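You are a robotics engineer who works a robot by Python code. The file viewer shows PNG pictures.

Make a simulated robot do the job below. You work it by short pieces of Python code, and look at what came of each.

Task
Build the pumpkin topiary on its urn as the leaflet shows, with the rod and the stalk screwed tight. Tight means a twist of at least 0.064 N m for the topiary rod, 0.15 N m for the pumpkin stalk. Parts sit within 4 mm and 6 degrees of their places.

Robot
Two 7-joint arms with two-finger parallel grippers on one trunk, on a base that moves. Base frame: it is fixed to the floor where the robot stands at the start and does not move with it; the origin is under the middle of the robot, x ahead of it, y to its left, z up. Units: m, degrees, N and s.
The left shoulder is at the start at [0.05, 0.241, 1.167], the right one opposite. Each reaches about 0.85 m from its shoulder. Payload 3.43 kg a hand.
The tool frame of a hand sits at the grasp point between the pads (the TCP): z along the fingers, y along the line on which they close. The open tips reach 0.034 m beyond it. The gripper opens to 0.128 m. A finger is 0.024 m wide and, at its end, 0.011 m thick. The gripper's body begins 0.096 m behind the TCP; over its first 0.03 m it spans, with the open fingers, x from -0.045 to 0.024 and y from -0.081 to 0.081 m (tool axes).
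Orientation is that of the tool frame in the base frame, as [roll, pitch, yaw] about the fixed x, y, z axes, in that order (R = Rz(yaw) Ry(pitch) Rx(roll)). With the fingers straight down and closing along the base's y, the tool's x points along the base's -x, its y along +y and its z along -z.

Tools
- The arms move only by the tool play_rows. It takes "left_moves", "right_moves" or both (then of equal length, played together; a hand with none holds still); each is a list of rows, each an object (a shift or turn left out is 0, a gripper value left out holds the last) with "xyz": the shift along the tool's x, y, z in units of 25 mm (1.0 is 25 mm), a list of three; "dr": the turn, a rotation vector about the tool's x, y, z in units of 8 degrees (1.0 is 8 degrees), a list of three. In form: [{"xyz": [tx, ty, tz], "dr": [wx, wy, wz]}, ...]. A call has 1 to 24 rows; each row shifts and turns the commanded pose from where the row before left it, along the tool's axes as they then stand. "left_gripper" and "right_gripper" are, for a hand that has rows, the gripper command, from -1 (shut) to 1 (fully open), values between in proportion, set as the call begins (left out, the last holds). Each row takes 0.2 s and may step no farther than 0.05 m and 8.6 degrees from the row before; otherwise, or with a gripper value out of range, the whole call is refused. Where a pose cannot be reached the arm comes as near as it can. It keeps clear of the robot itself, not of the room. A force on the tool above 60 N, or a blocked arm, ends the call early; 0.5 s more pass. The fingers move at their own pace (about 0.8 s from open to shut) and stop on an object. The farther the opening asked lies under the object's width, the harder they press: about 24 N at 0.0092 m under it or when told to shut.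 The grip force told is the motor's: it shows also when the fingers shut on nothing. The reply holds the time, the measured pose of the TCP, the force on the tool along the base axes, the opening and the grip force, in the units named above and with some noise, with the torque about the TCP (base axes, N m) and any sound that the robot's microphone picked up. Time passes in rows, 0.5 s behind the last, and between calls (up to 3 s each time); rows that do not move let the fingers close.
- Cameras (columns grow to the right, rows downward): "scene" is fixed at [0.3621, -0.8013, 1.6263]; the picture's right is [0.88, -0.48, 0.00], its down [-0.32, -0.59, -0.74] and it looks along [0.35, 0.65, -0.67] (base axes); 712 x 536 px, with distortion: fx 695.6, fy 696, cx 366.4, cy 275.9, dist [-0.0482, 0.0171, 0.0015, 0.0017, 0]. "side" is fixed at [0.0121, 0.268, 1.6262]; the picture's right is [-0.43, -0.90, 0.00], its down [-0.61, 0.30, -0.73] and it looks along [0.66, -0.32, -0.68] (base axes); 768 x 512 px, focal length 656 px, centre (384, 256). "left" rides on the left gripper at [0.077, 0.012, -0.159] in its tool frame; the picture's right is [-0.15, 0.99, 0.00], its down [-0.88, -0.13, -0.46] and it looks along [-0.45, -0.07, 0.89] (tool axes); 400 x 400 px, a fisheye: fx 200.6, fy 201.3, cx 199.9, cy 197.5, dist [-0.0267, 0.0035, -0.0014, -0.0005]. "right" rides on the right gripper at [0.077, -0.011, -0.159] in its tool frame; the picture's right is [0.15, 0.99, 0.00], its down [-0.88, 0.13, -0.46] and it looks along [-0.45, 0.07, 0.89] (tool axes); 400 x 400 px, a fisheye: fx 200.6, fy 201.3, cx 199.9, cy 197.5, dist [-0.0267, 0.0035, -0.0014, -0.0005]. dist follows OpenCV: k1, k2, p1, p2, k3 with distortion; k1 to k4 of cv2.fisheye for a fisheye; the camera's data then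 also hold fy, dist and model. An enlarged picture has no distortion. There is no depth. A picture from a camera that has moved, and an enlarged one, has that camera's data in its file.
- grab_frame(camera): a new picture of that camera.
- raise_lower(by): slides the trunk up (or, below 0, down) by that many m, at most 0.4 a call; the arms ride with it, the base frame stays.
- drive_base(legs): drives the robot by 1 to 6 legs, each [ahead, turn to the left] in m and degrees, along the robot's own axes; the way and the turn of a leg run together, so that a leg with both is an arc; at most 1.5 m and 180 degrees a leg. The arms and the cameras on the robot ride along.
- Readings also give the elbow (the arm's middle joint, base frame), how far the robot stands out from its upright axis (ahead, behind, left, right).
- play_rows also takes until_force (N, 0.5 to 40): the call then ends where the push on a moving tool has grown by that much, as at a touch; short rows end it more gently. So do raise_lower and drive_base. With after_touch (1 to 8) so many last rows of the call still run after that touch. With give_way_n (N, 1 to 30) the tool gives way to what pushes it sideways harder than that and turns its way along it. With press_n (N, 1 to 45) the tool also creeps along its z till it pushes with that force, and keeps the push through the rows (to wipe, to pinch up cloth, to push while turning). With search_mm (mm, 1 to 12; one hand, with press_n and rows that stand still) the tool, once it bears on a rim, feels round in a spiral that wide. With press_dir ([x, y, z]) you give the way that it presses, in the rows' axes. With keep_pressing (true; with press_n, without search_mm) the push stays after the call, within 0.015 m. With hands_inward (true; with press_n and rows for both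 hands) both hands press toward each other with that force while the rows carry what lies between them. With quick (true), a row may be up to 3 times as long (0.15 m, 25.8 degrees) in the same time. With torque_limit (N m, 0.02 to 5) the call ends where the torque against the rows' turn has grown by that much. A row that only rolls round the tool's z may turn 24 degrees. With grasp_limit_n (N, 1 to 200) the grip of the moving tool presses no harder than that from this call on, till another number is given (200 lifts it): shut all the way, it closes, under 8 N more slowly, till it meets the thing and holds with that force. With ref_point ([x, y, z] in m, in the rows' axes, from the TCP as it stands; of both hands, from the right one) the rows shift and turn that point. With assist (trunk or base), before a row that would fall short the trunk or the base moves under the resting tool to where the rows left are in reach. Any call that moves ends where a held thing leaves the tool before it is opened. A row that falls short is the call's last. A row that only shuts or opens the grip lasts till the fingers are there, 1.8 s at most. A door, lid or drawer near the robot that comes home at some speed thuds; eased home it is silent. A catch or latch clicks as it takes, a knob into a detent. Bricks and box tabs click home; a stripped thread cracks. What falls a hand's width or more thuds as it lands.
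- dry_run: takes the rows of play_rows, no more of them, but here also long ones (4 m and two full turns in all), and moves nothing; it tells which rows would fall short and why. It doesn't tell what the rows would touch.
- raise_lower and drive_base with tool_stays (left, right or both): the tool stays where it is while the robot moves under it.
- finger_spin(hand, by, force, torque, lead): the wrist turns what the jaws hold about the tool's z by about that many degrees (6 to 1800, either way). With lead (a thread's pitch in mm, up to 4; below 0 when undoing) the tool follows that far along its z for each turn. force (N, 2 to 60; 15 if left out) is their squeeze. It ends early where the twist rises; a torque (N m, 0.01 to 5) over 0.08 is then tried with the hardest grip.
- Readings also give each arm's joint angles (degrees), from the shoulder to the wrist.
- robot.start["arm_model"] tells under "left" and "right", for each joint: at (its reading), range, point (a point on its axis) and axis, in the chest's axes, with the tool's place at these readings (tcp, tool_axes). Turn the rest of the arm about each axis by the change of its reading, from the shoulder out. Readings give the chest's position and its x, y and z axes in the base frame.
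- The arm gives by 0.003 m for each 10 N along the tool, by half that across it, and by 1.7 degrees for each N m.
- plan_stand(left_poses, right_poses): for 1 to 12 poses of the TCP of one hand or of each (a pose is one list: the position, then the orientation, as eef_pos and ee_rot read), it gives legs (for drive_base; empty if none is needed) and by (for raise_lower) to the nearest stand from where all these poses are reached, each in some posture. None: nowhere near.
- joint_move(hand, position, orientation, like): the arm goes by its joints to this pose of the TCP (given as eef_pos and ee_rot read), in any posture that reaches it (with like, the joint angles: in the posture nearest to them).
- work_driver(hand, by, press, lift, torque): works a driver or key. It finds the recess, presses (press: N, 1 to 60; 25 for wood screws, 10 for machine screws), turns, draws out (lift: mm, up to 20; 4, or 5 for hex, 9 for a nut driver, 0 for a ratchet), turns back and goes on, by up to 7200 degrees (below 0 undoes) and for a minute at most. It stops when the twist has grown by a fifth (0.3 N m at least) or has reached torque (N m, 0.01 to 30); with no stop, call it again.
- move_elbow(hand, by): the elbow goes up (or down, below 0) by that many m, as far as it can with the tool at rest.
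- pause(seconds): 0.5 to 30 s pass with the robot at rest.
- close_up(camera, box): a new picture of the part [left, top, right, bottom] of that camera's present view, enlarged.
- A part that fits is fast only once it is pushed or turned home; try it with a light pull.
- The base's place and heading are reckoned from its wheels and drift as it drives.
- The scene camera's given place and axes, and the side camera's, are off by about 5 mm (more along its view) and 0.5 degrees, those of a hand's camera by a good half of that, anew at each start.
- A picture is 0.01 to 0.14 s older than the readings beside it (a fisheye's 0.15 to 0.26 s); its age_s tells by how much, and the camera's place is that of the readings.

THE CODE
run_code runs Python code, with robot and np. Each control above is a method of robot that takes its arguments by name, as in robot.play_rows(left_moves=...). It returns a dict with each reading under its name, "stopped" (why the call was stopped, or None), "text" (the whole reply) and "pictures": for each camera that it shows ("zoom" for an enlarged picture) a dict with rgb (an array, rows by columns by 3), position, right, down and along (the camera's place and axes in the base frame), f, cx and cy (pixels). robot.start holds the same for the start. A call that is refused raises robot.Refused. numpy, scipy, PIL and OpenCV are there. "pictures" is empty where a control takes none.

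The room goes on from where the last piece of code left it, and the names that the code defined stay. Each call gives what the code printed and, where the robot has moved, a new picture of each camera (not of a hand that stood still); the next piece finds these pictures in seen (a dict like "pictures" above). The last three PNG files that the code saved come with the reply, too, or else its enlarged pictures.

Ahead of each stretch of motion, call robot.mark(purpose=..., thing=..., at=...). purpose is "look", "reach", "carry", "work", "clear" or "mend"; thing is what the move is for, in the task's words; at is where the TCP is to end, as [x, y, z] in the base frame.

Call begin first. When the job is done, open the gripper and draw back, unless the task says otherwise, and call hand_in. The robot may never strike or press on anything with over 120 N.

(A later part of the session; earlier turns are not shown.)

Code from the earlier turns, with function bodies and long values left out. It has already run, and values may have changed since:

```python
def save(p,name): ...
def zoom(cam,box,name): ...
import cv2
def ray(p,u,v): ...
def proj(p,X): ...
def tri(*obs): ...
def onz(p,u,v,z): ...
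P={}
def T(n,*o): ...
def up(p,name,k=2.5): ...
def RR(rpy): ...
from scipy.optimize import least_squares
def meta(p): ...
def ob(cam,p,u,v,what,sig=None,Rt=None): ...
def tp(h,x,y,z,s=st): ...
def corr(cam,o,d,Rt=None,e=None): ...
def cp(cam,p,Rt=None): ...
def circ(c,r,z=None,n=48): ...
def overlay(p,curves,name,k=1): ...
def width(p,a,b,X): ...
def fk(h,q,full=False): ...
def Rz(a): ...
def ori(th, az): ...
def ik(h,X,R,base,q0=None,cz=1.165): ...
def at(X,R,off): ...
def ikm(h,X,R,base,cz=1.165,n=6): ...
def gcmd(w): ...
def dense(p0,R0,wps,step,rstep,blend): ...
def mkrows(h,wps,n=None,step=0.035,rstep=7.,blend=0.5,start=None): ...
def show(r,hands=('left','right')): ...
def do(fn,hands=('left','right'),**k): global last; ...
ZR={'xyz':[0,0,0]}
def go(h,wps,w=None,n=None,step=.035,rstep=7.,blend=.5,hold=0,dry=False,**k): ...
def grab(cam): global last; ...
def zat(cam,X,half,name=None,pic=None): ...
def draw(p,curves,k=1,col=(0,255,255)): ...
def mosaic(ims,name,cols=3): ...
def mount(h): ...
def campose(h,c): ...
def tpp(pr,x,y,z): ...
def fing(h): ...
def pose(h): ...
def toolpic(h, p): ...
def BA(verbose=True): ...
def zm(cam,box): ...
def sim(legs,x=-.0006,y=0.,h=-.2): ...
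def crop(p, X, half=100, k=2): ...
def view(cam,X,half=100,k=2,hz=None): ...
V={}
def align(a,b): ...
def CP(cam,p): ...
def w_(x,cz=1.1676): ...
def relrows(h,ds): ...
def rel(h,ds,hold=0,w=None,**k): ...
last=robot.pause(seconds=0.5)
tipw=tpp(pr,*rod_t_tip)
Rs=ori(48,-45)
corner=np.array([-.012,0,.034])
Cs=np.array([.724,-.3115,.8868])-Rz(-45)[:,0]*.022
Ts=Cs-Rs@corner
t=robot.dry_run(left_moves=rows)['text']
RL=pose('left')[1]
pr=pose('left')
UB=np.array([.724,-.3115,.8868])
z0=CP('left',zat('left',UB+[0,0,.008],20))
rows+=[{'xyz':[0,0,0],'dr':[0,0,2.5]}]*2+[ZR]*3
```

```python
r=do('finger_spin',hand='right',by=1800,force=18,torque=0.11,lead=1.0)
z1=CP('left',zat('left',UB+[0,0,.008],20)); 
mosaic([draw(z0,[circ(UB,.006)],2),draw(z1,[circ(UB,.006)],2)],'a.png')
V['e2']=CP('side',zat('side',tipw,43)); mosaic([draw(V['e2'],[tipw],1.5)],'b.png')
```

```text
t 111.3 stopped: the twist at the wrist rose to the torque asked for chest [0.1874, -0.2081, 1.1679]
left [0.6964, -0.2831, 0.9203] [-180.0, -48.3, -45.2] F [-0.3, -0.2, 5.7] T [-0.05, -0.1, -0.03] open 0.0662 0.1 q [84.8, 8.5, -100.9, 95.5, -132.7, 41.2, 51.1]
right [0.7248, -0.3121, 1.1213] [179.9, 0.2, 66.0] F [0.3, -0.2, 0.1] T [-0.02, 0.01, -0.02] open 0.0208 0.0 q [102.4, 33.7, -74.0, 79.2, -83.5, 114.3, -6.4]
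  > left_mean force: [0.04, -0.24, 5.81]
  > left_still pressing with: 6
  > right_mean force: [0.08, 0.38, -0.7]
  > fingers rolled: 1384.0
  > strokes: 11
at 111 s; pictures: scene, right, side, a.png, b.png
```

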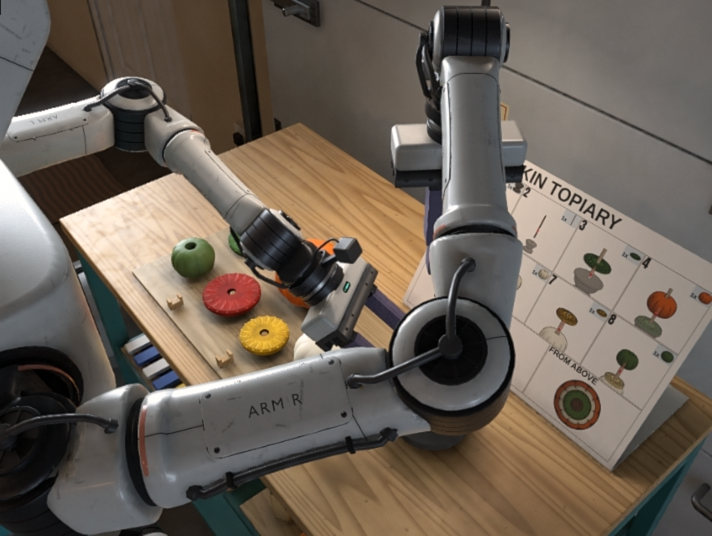

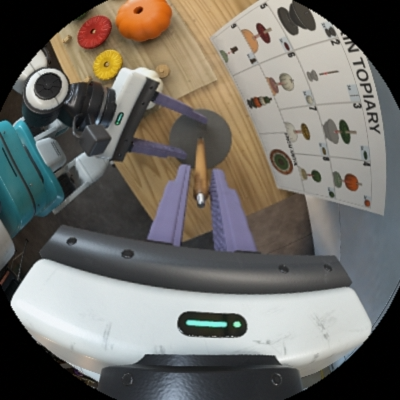

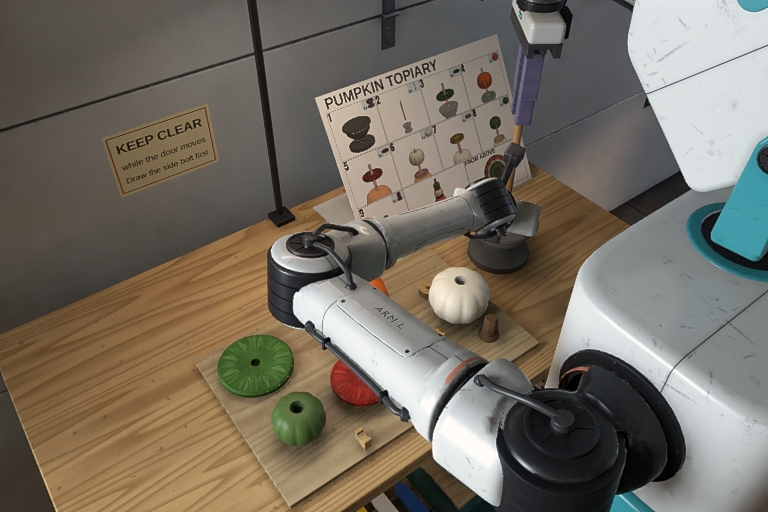

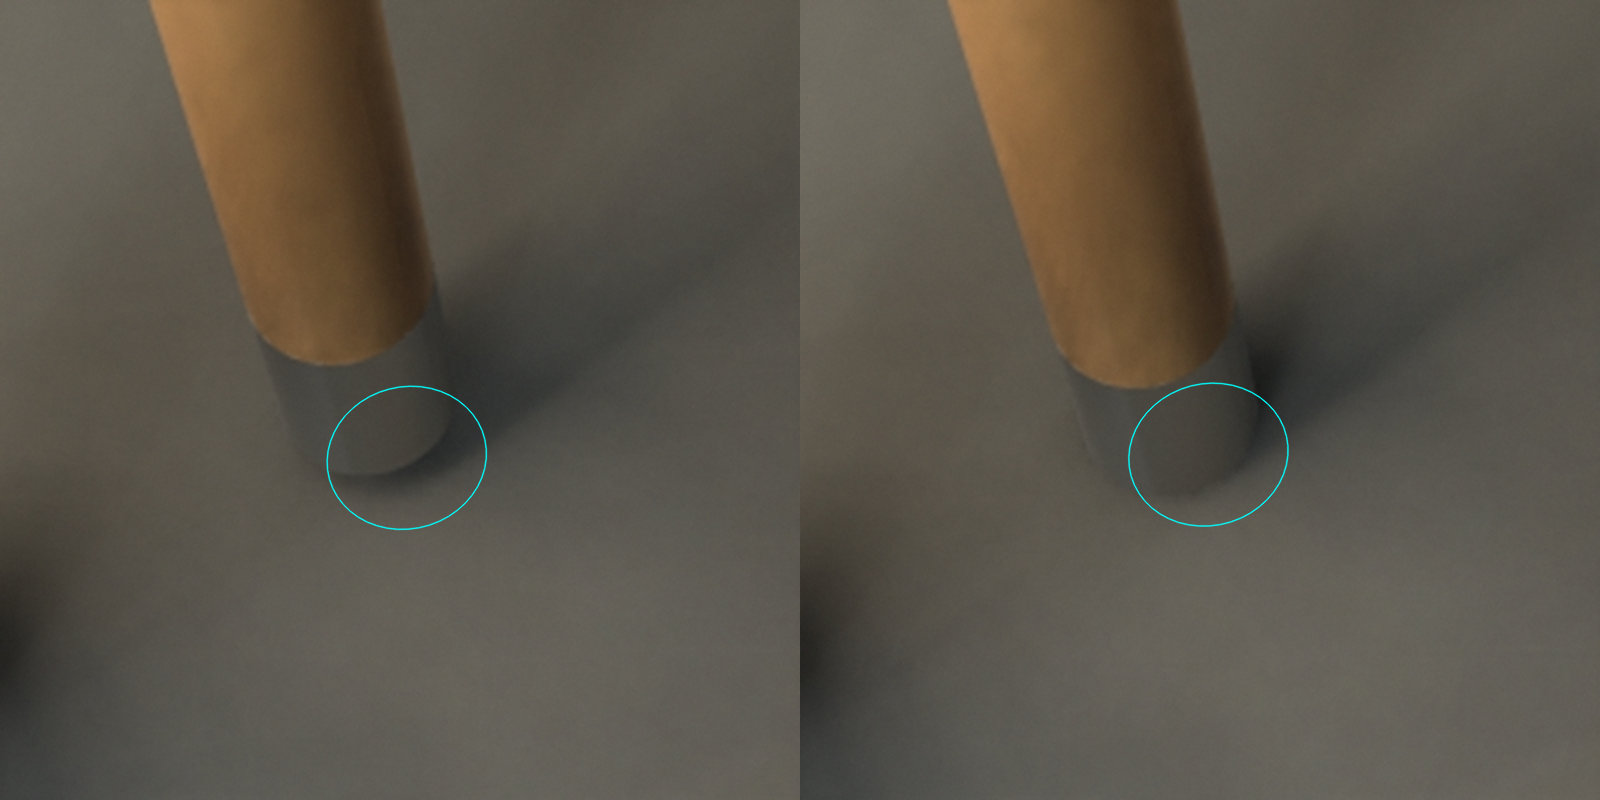

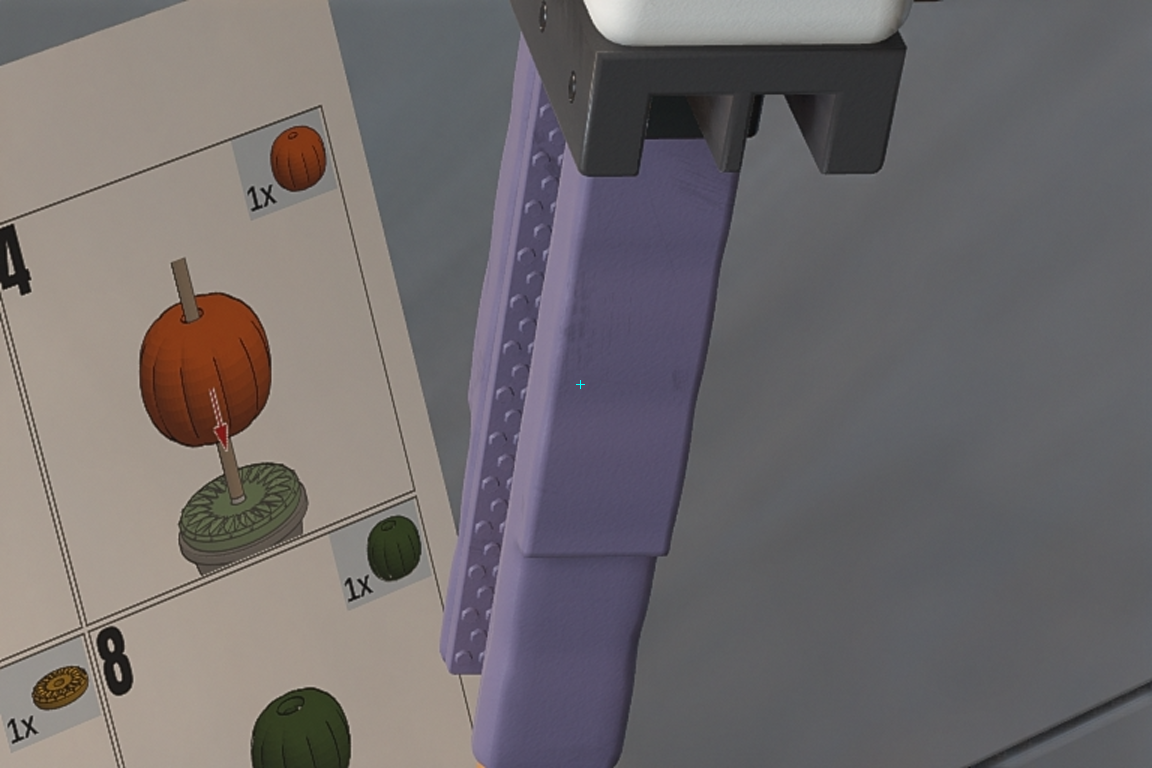

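```python
pR,RRr=pose('right'); pL,RL=pose('left')
xr=RRr[:,0].copy(); xr[2]=0
wr=[(pR-xr*.05,RRr),(np.array([.645,-.49,.97]),ori(85,62))]
TH=48; Rg=ori(TH,-60); hg=Rz(-60)[:,0]
Cg=np.array([*P['gw'][:2],.810])+hg*.002; Tg=Cg-Rg@corner
wl=[(pL+[-.015,.015,.045],RL),(np.array([.65,-.10,.99]),ori(TH,-50)),(Tg+[0,-.05,.13],Rg),(Tg+[0,0,.075],Rg),(Tg+[0,0,.035],Rg)]
rr=mkrows('right',wr,n=19); rl=mkrows('left',wl,n=19)
t=robot.dry_run(left_moves=rl,right_moves=rr)['text'];print(t)
if 'every row' in t:
    robot.mark(purpose='reach',thing='green wreath',at=Tg.tolist())
    r=do('play_rows',left_moves=rl+[ZR]*2,right_moves=rr+[ZR]*2,left_gripper=1,right_gripper=gcmd(.05))
    z=CP('left',zat('left',P['gw'],85)); z2=CP('left',zat('left',P['gw'],20))
    cur=fing('left')+[circ(P['gw'],.0075),circ(P['gw'],.058,P['gw'][2]-.003)]
    mosaic([draw(z,cur,2),draw(z2,cur,2)],'a.png'); print(proj(z2,P['gw'])*2)
```

```text
every row is in reach
t 115.8 stopped: None chest [0.1878, -0.2082, 1.1674]
left [0.6454, 0.186, 0.8751] [179.9, -47.5, -59.7] F [0.4, -0.9, 0.5] T [-0.02, -0.02, -0.01] open 0.128 0.0 q [75.0, 65.8, -93.6, 79.9, -43.1, 53.3, -80.8]
right [0.6451, -0.4902, 0.9712] [178.8, -85.1, 62.9] F [-0.3, -0.1, 0.6] T [0.02, 0.0, 0.01] open 0.05 0.1 q [92.5, 104.0, -126.2, 104.9, 11.9, 51.1, -128.4]
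  > left_mean force: [0.24, 0.05, 0.11]
  > right_mean force: [-0.09, -0.01, -0.18]
  > left joints allow a turn about the tool's z of: [90.0, -270.0]
  > right joints allow a turn about the tool's z of: [310.0, -100.0]
[389.1798 407.9366]
at 116 s; pictures: scene, right, left, side, a.png
```

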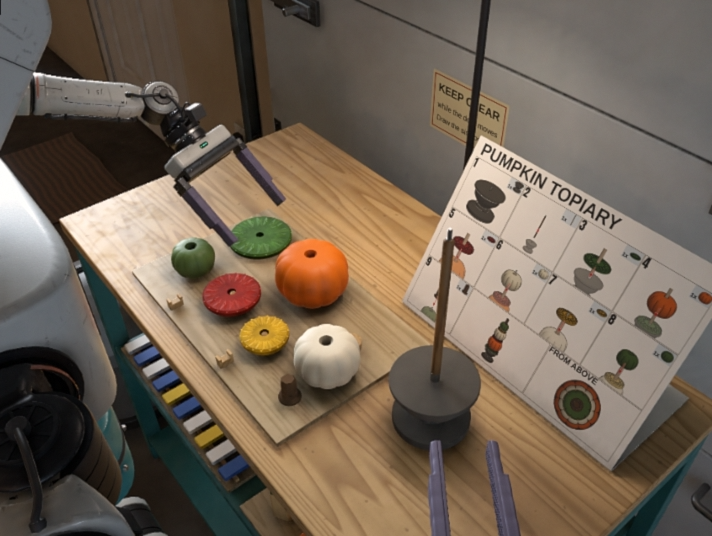

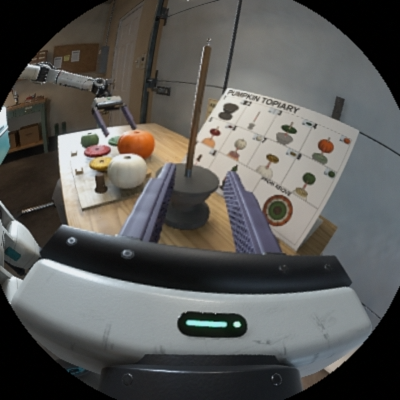

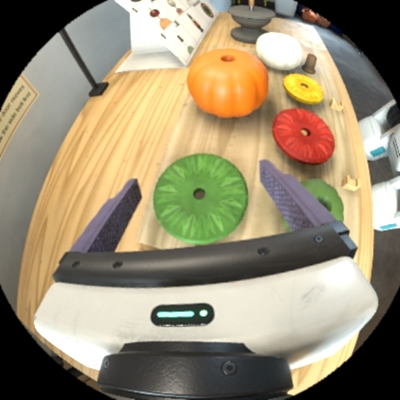

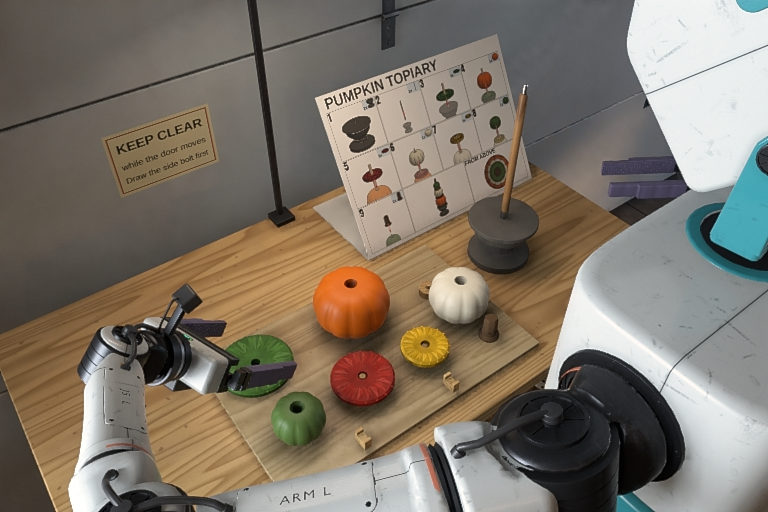

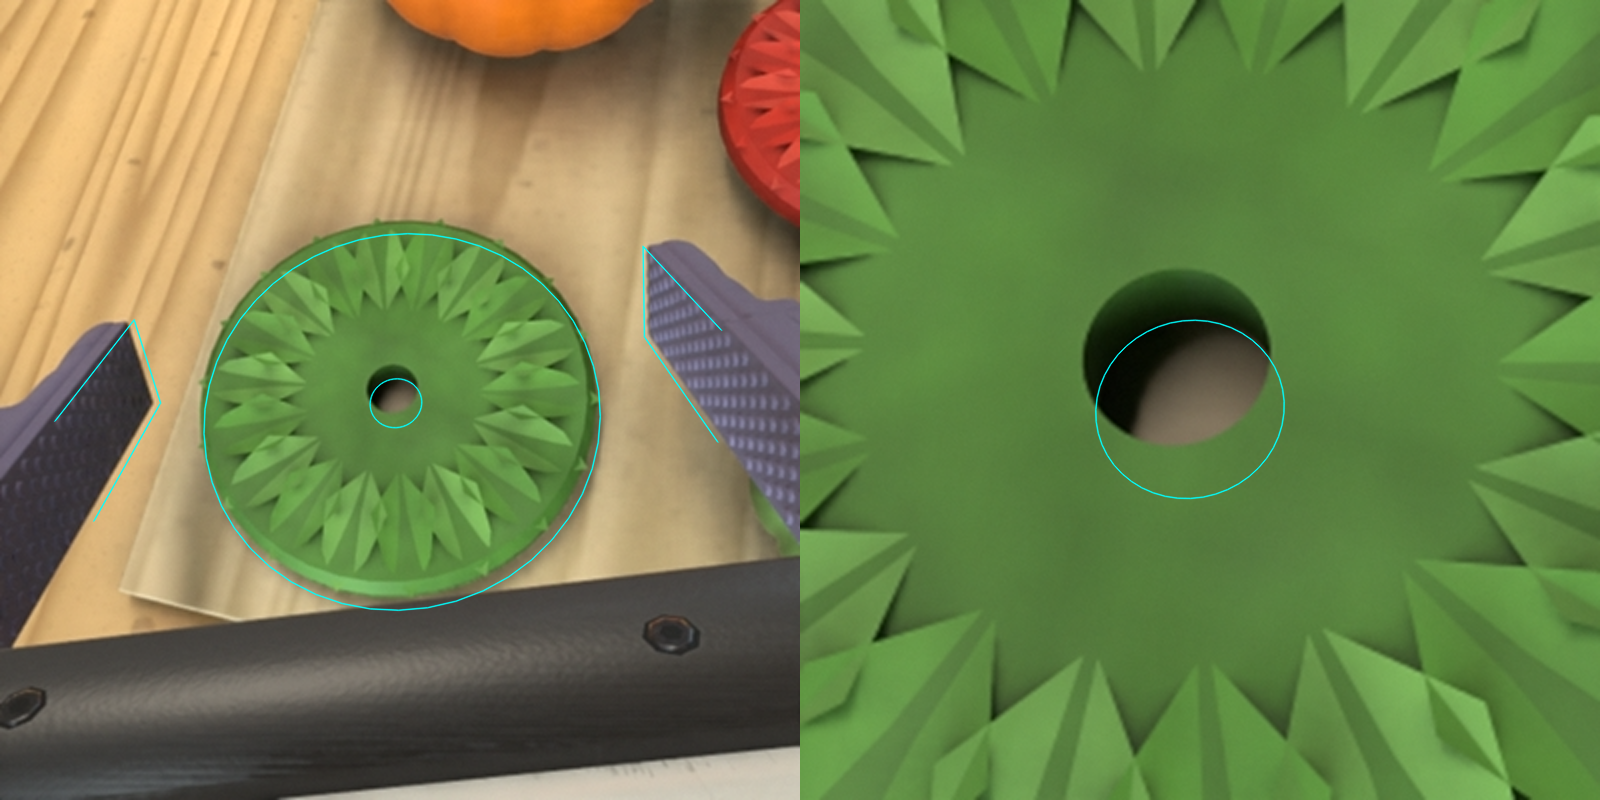

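```python
pr=pose('left');prr=pose('right'); print(pr[0],campose('left',robot.grab_frame(camera='left')['pictures']['left'])[0],Tg+[0,0,.035])
TIP=np.array([.7245,-.3118,1.1455])
RAW={};ims=[]
items=[('a','scene',tpp(pr,0,-.064,.034)),('b','side',tpp(pr,0,-.064,.034)),('c','scene',TIP),('d','side',TIP),('e','right',TIP),('f','left',P['gw']),('g','left',P['orange']),('h','left',P['red']),('i','left',P['yel']),('j','left',P['white']),('k','scene',tpp(prr,0,-.025,.034)),('l','side',tpp(prr,0,.025,.034))]
for n,cam,X in items:
    RAW[n]=view(cam,X); q=CP(cam,RAW[n]); print(n,proj(q,X))
    ims.append(draw(q,[X]+(fing('left') if n in'ab' else fing('right') if n in 'kl' else [])))
mosaic(ims,'a.png',4)
```

```text
[0.6457 0.1862 0.8757] [0.646  0.1865 0.8762] [0.6492 0.1863 0.8767]
a [268.0675 156.505 ]
b [188.7536 174.5087]
c [291.3752 150.6943]
d [204.6943 200.2365]
e [208.3905 188.4279]
f [185.6798 194.4366]
g [187.7132 198.0116]
h [190.9818 194.2234]
i [194.729  193.0559]
j [195.9176 195.6377]
k [272.3755 159.9009]
l [201.0972 208.6218]
at 116 s; pictures: a.png
```

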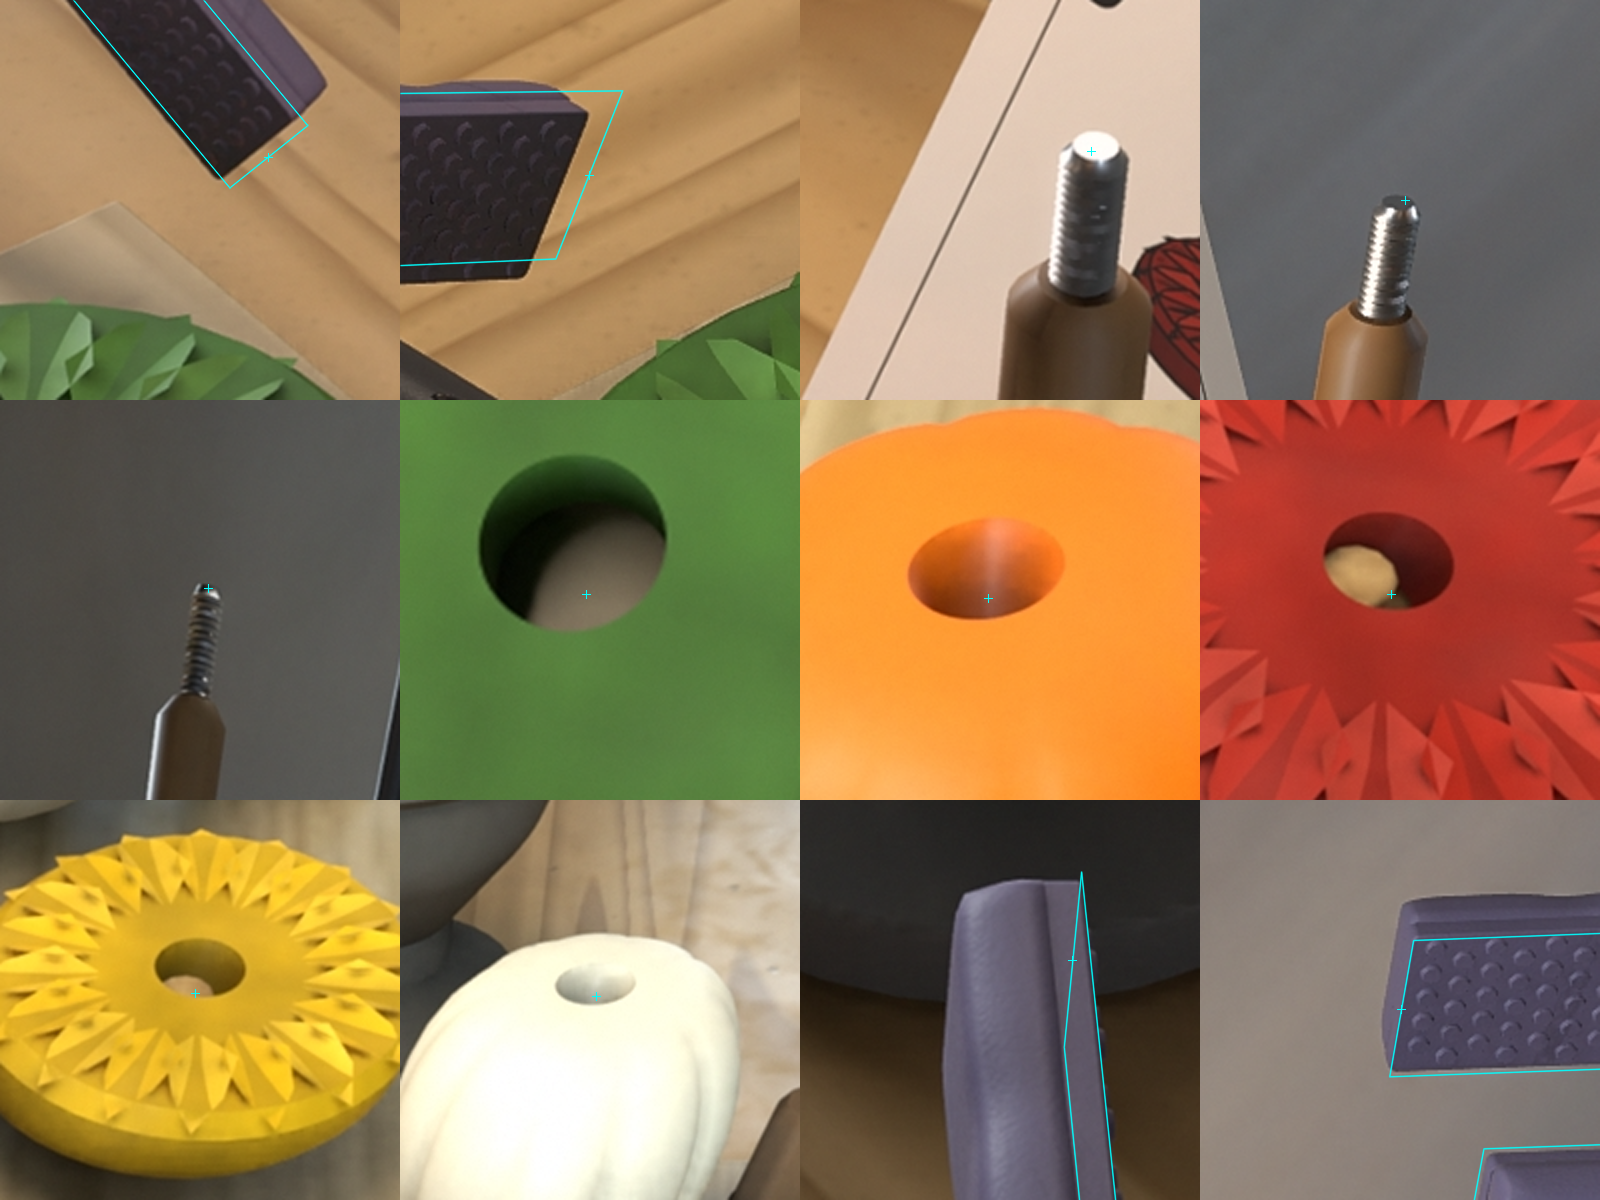

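```python
Q={n:CP(cam,RAW[n]) for n,cam,X in items}
f_,e=tri((Q['a'],257,148),(Q['b'],157,195)); print('finger seen - reckoned',f_-tpp(pr,0,-.0645,.034),e)
print('tip',tri((Q['c'],297,145),(Q['d'],197,202)),tri((Q['c'],297,145),(Q['d'],197,202),(Q['e'],207,186)))
for k,n,u,v in[('f','gw',173,143),('g','orange',187,168),('h','red',189,161),('i','yel',200,168),('j','white',195.5,183)]:
    X=onz(Q[k],u,v,P[n][2]); o,d=ray(Q[k],u,v); print(n,X,X-P[n],'per mm z',d[:2]/d[2])
print('base',onz(z1,376/2,424/2,.8868),onz(z1,376/2,424/2,.889))
```

```text
finger seen - reckoned [-0.0005  0.0043 -0.0015] [0.0002, 0.0002]
tip (array([ 0.7254, -0.3112,  1.1452]), [0.0002, 0.0002]) (array([ 0.7249, -0.3111,  1.1456]), [0.0005, 0.0004, 0.0005])
gw [0.6595 0.1696 0.8205] [ 0.0027 -0.0036  0.    ] per mm z [-0.2662  0.3047]
orange [ 0.6868 -0.0049  0.8925] [ 0.0023 -0.0057  0.    ] per mm z [-0.5793  1.6289]
red [0.5568 0.0337 0.8334] [ 0.0014 -0.0049  0.    ] per mm z [0.2123 0.979 ]
yel [ 0.5699 -0.0799  0.8326] [ 0.0005 -0.0064  0.    ] per mm z [0.1485 1.5207]
white [ 0.6323 -0.1752  0.8759] [ 0.0016 -0.006   0.    ] per mm z [-0.1907  2.4969]
base [ 0.7275 -0.312   0.8868] [ 0.7265 -0.3113  0.889 ]
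at 116 s; pictures: none, as the robot has not moved
```

```python
for n in('gw','orange','red','yel','white','gp','stalk'): P[n]=P[n]+[.0013,-.0037,.0013]
P['gw'][:2]=[.6587,.1696]
TIP=np.array([.7249,-.3113,1.1455])
Cg=np.array([*P['gw'][:2],.810])+hg*.002; Tg=Cg-Rg@corner
r=go('left',[(Tg+[0,0,.02],Rg),(Tg+[0,0,.014],Rg)],step=.012,blend=0)
r=rel('left',[[0,0,-.004]]*2+[[0,0,-.0015]]*8+[[0,0,.001]],until_force=4,after_touch=1)
pr=pose('left'); print(tpp(pr,*corner))
```

```text
t 116.7 stopped: None chest [0.1879, -0.2082, 1.1674]
left [0.6507, 0.1836, 0.8559] [-179.7, -48.0, -60.0] F [-0.4, 0.2, -0.1] T [-0.02, -0.01, 0.0] open 0.128 0.0 q [72.1, 63.7, -93.1, 77.3, -41.8, 51.9, -83.8]
  > left joints allow a turn about the tool's z of: [90.0, -280.0]
t 119.8 stopped: None chest [0.1878, -0.2082, 1.1674]
left [0.6516, 0.1836, 0.8423] [-180.0, -48.2, -59.8] F [-0.4, -0.9, 1.1] T [0.0, 0.02, -0.04] open 0.128 0.1 q [70.0, 62.6, -92.5, 75.5, -40.8, 51.5, -85.8]
  > left joints allow a turn about the tool's z of: [90.0, -280.0]
  > a touch in row 10; it went on from row 11
[0.6604 0.169  0.8109]
at 120 s; pictures: scene, left, side
```

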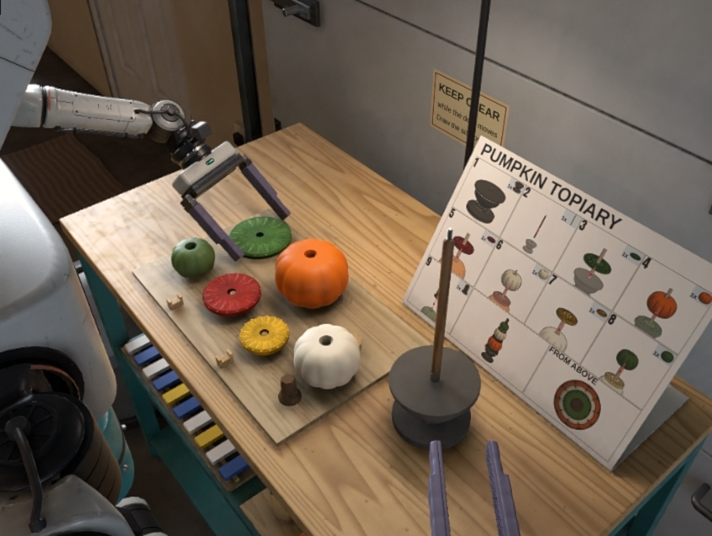

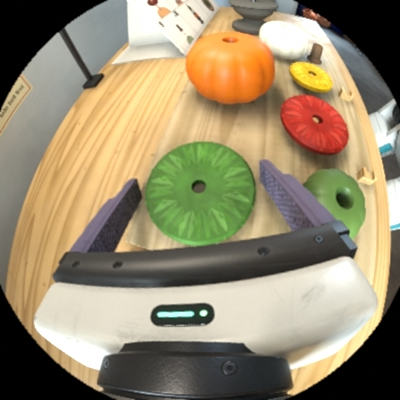

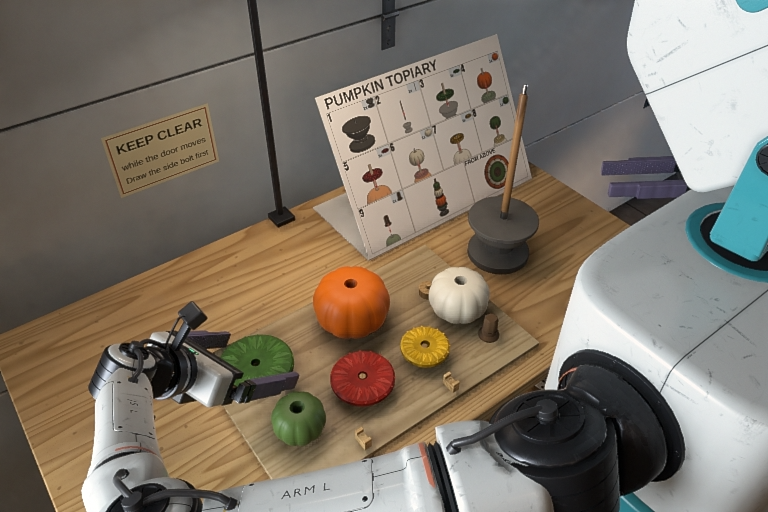

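```python
r=do('play_rows',('left',),left_moves=[ZR,ZR],left_gripper=-1)
pr=pose('left'); prg=pr
BOX=[125,115,275,265]
a0=zm('left',BOX); h0=CP('left',zat('left',P['gw'],20))
robot.mark(purpose='carry',thing='green wreath',at=[.714,-.30,.921])
r=rel('left',[[0,0,.005],[0,0,.01],[0,0,.007]],hold=2)
a1=zm('left',BOX); pr=pose('left')
hole_t=prg[1].T@(P['gw']-prg[0]); X=tpp(pr,*hole_t)
h1=CP('left',zat('left',X,20)); sc=CP('scene',zat('scene',X,50))
mosaic([draw(a0,[]),draw(a1,[]),draw(h0,[circ(P['gw'],.0075)]),draw(h1,[circ(X,.0075)])],'a.png',4)
mosaic([draw(sc,[circ(X,.0075),circ(X,.058,X[2]-.003),circ(X,.058,X[2]-.012)],1.5)],'b.png')
print(hole_t,proj(h1,X))
```

```text
t 121.0 stopped: None chest [0.1878, -0.2082, 1.1674]
left [0.651, 0.1839, 0.8414] [-180.0, -48.1, -59.8] F [-0.3, -0.4, -0.1] T [-0.03, 0.02, 0.01] open 0.1147 23.7 q [70.0, 62.7, -92.5, 75.5, -40.9, 51.4, -85.8]
  > left_mean force: [-0.26, 0.0, -0.1]
  > right_mean force: [0.14, -0.02, 0.16]
  > left joints allow a turn about the tool's z of: [90.0, -280.0]
t 122.1 stopped: None chest [0.1878, -0.2082, 1.1674]
left [0.6516, 0.185, 0.8641] [-179.9, -48.2, -59.9] F [-0.2, -0.4, -1.0] T [0.0, 0.02, -0.01] open 0.1147 24.0 q [72.5, 64.2, -92.2, 77.9, -42.4, 52.6, -82.6]
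  > left_mean force: [0.23, -0.08, -0.04]
  > right_mean force: [-0.35, -0.41, 0.32]
  > left joints allow a turn about the tool's z of: [90.0, -280.0]
[-0.0041  0.0007  0.0255] [197.0108 202.449 ]
at 122 s; pictures: scene, left, side, a.png, b.png
```

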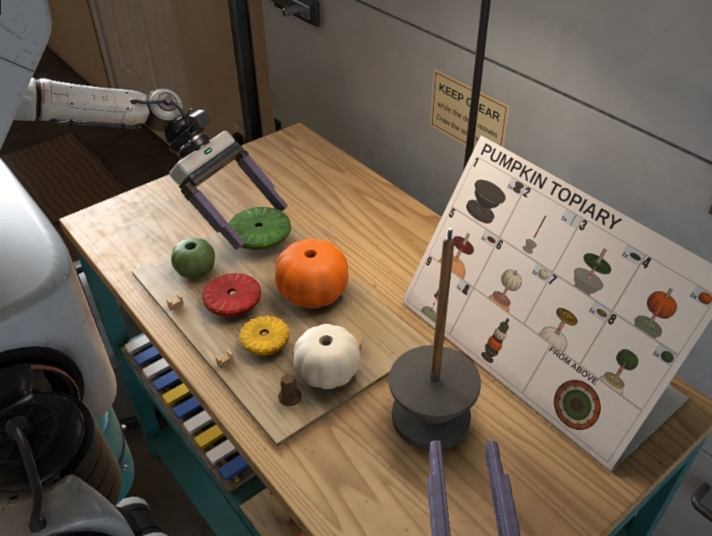

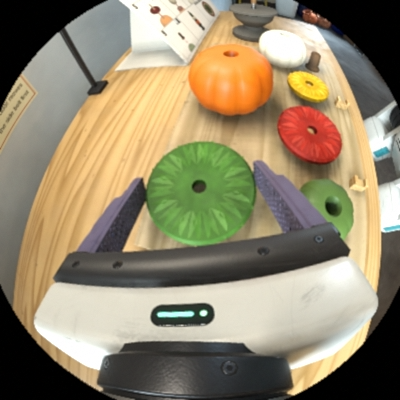

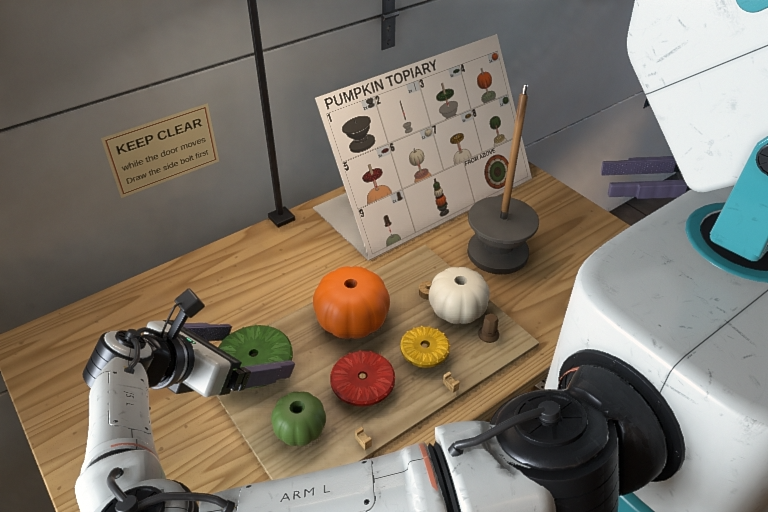

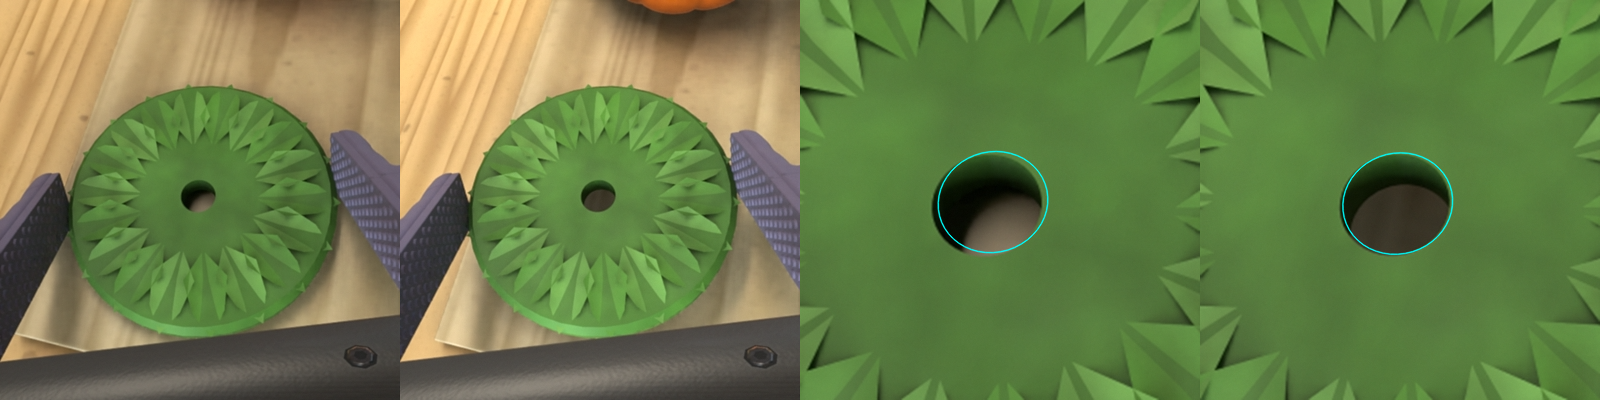

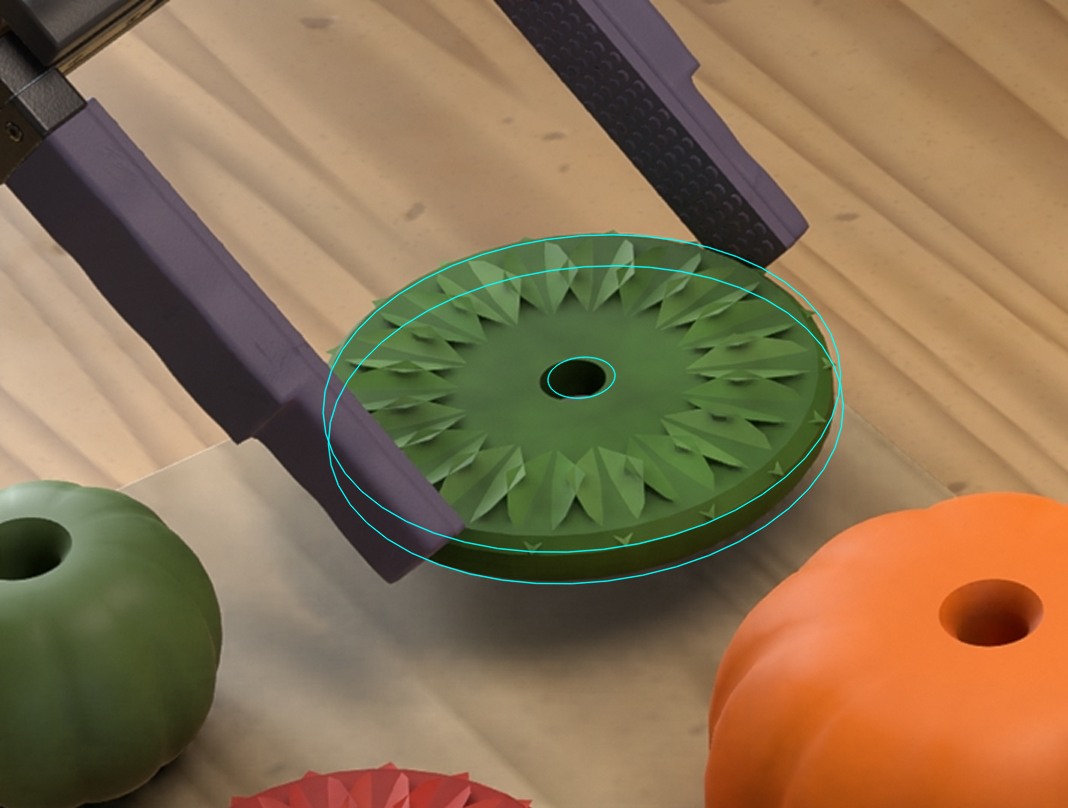

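```python
hole_t=np.array([-0.0041,0.0003,0.0255])
def carry(H,az=-45,gap=.008,via=None,n=21,dry=False):
    # carry the held part (top hole at hole_t, height H) to over the rod's tip
    pL,RL=pose('left'); Rt=Rz(az-azg)@prg[1]
    Th=TIP+[0,0,H+gap]-Rt@hole_t
    d=Th-pL; d[2]=0; L=np.linalg.norm(d); d/=L
    wps=(via or [])+[(Th-d*.095+[0,0,.018],Rt),(Th+[0,0,.018],Rt),(Th,Rt)]
    rows=mkrows('left',wps,n=n,blend=.4)
    extra=[{'xyz':(Rt.T@np.array([0,0,-.13])/.025).tolist()}]*2
    t=robot.dry_run(left_moves=rows+extra)['text'];print(t)
    if 'every row' in t and not dry: return do('play_rows',('left',),left_moves=rows+[ZR]*2)
def check(H,rh=.0075):
    global pr,X
    pr=pose('left'); X=tpp(pr,*hole_t); B=X-[0,0,H]; print('hole',X,'tip',TIP)
    ims=[]
    for n,cam,Y in[('a','scene',X),('b','side',X),('c','left',X),('d','right',(B+TIP)/2)]:
        V[n]=CP(cam,view(cam,Y,125,1.6) if cam!='right' else view(cam,Y)); q=V[n]; print(n,proj(q,X if cam!='right' else B),proj(q,TIP))
        ims.append(draw(q,[circ(X if cam!='right' else B,rh),TIP]))
    ims+=[a1['rgb'],zm('left',BOX)['rgb'],zm('right',[130,0,290,120])['rgb'],cv2.resize(zat('scene',X,70)['rgb'][:,86:625],(400,400))]
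    mosaic(ims,'a.png',4)
azg=-60
pL,RL=pose('left')
r=carry(.012,via=[(pL+[0,-.02,.10],RL)])
check(.012)
```

```text
every row is in reach
t 126.8 stopped: None chest [0.187, -0.2073, 1.1658]
left [0.7133, -0.3002, 1.1835] [-180.0, -48.0, -45.0] F [0.4, 0.6, -0.7] T [0.02, 0.01, -0.02] open 0.1147 23.9 q [121.3, 3.6, -96.0, 82.2, -79.9, 46.8, 29.2]
  > left_mean force: [0.4, -0.13, 0.06]
  > right_mean force: [-0.02, -0.05, -0.06]
  > left joints allow a turn about the tool's z of: [200.0, -210.0]
hole [ 0.7247 -0.3122  1.1636] tip [ 0.7249 -0.3113  1.1455]
a [275.0707 159.3331] [258.0329 285.3919]
b [203.4449 201.0569] [180.5096 307.621 ]
c [184.2071 197.1196] [200.0005 281.8065]
d [212.4231 165.2035] [204.6776 213.1425]
at 127 s; pictures: scene, left, side, a.png
```

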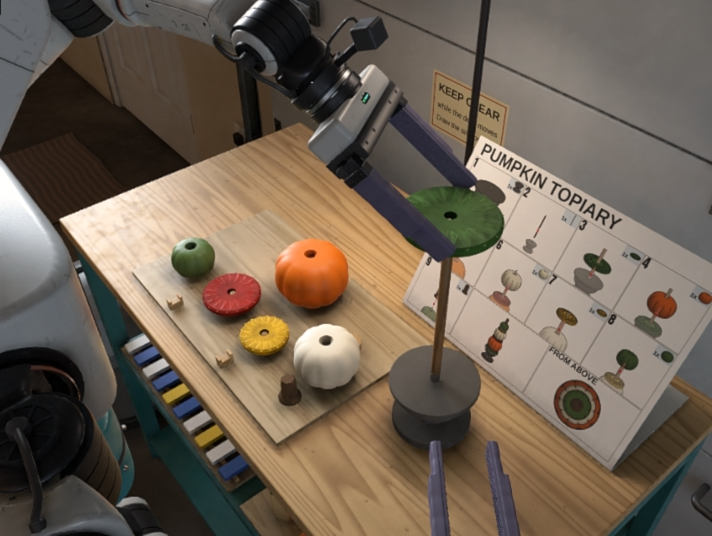

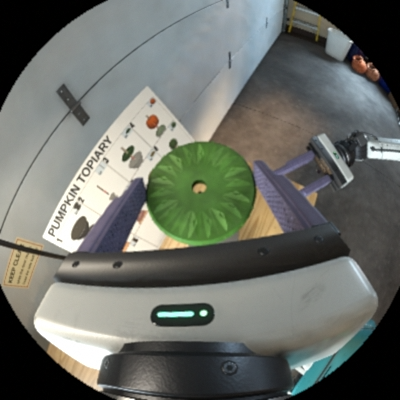

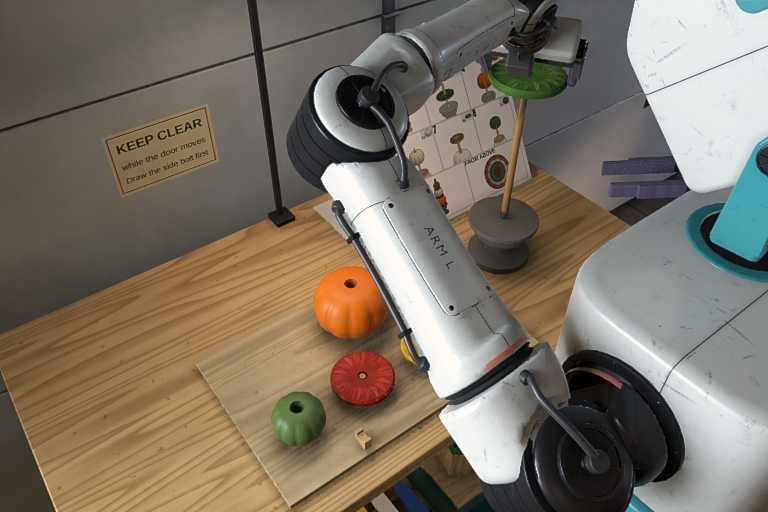

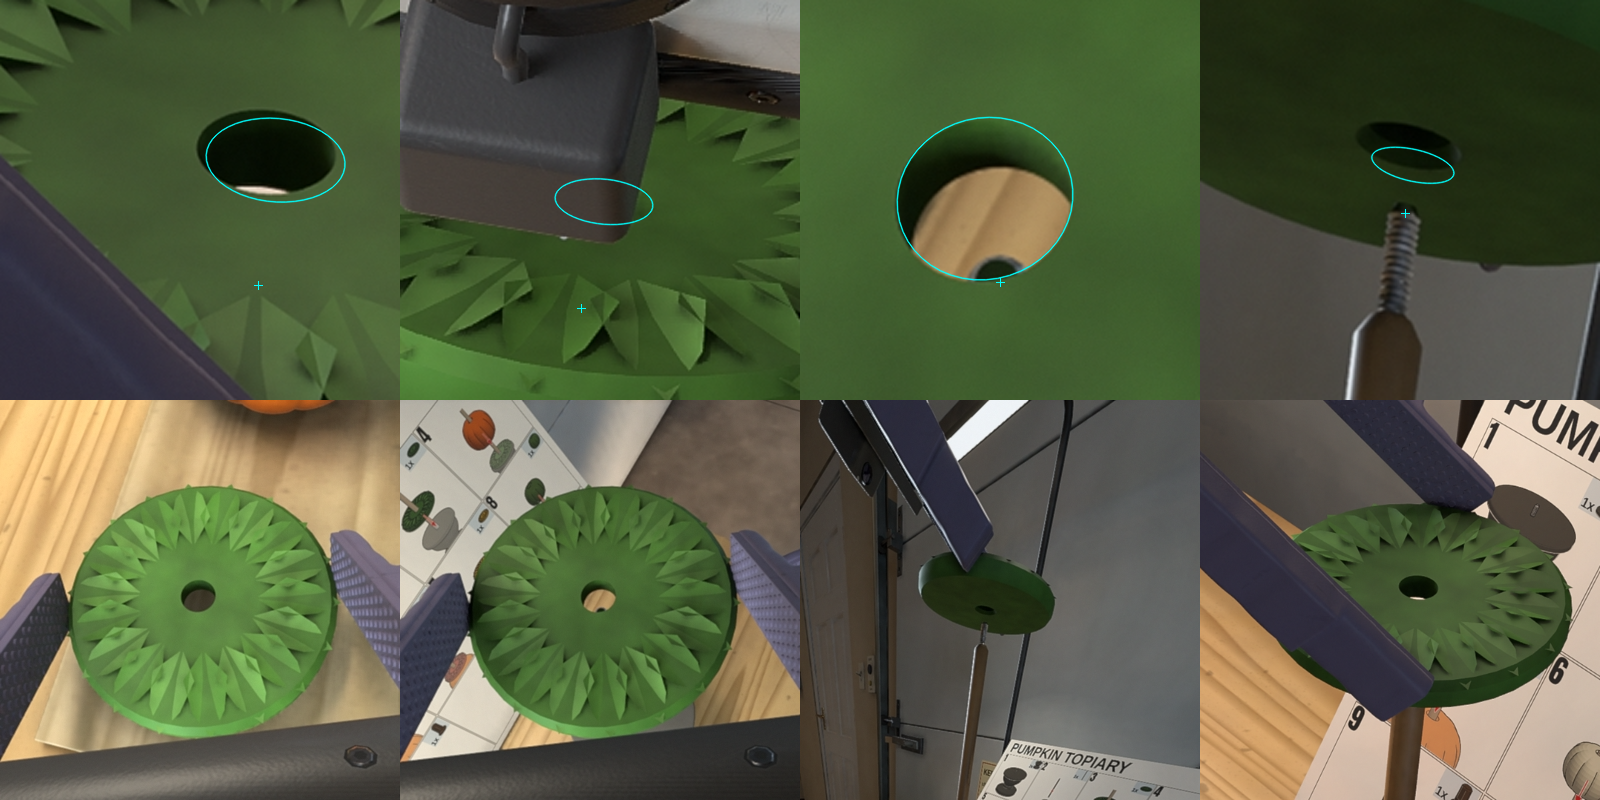

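```python
def offs(H,sc=None,rt=None,rt_tip=None,lf=None,lf_tip=None,si=None):
    def res(Xh):
        r=[]
        def rr(q,uv,Y,sg,off=np.zeros(2)):
            o,d=ray(q,*(np.array(uv)-off)); v=Y-o; return list((v-d*(v@d))/sg)
        if sc: r+=rr(V['a'],sc,Xh,.0005)
        if si: r+=rr(V['b'],si,Xh,.0005)
        if rt: r+=rr(V['d'],rt,Xh-[0,0,H],.0005,np.array(rt_tip)-proj(V['d'],TIP))
        if lf_tip:
            o,d=ray(V['c'],*lf); Xc=o+d*((X-o)@d); r+=rr(V['c'],lf_tip,TIP-Xh+Xc,.0004)
        r+=list((Xh-X)/.0025)
        return r
    s=least_squares(res,X,x_scale=.001); print('hole - tip',s.x-TIP,'reckoned',X-TIP,np.round(s.fun,1)); return s.x-TIP
dd=offs(.012,sc=(266,152),rt=(208,146),rt_tip=(205,209),lf=(183,198),lf_tip=(198,279))
```

```text
hole - tip [-0.0011 -0.0004  0.0195] reckoned [-0.0002 -0.0009  0.0181] [ 0.3  0.3  0.5  0.3  0.  -0.5  0.4  0.2  0.1 -0.4  0.2  0.6]
at 127 s; pictures: none, as the robot has not moved
```

```python
r=rel('left',[[-dd[0],-dd[1],-.004]]+[[0,0,-.005]]*9,hold=2,until_force=3)
pr=pose('left'); X=tpp(pr,*hole_t); print(X)
mosaic([CP('left',zat('left',X,22))['rgb'],view('scene',X,125,1.6)['rgb'],view('right',X-[0,0,.012])['rgb']],'a.png')
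```

```text
t 129.4 stopped: None chest [0.187, -0.2073, 1.1658]
left [0.7134, -0.3009, 1.1336] [179.9, -48.0, -45.0] F [0.1, -0.3, 0.2] T [-0.01, -0.03, 0.0] open 0.1147 24.7 q [118.4, 3.9, -100.3, 86.6, -86.3, 41.5, 34.8]
  > left_mean force: [0.2, -0.3, -0.15]
  > right_mean force: [0.3, -0.05, -0.18]
  > left joints allow a turn about the tool's z of: [200.0, -140.0]
[ 0.7251 -0.3123  1.1141]
at 129 s; pictures: scene, left, side, a.png
```

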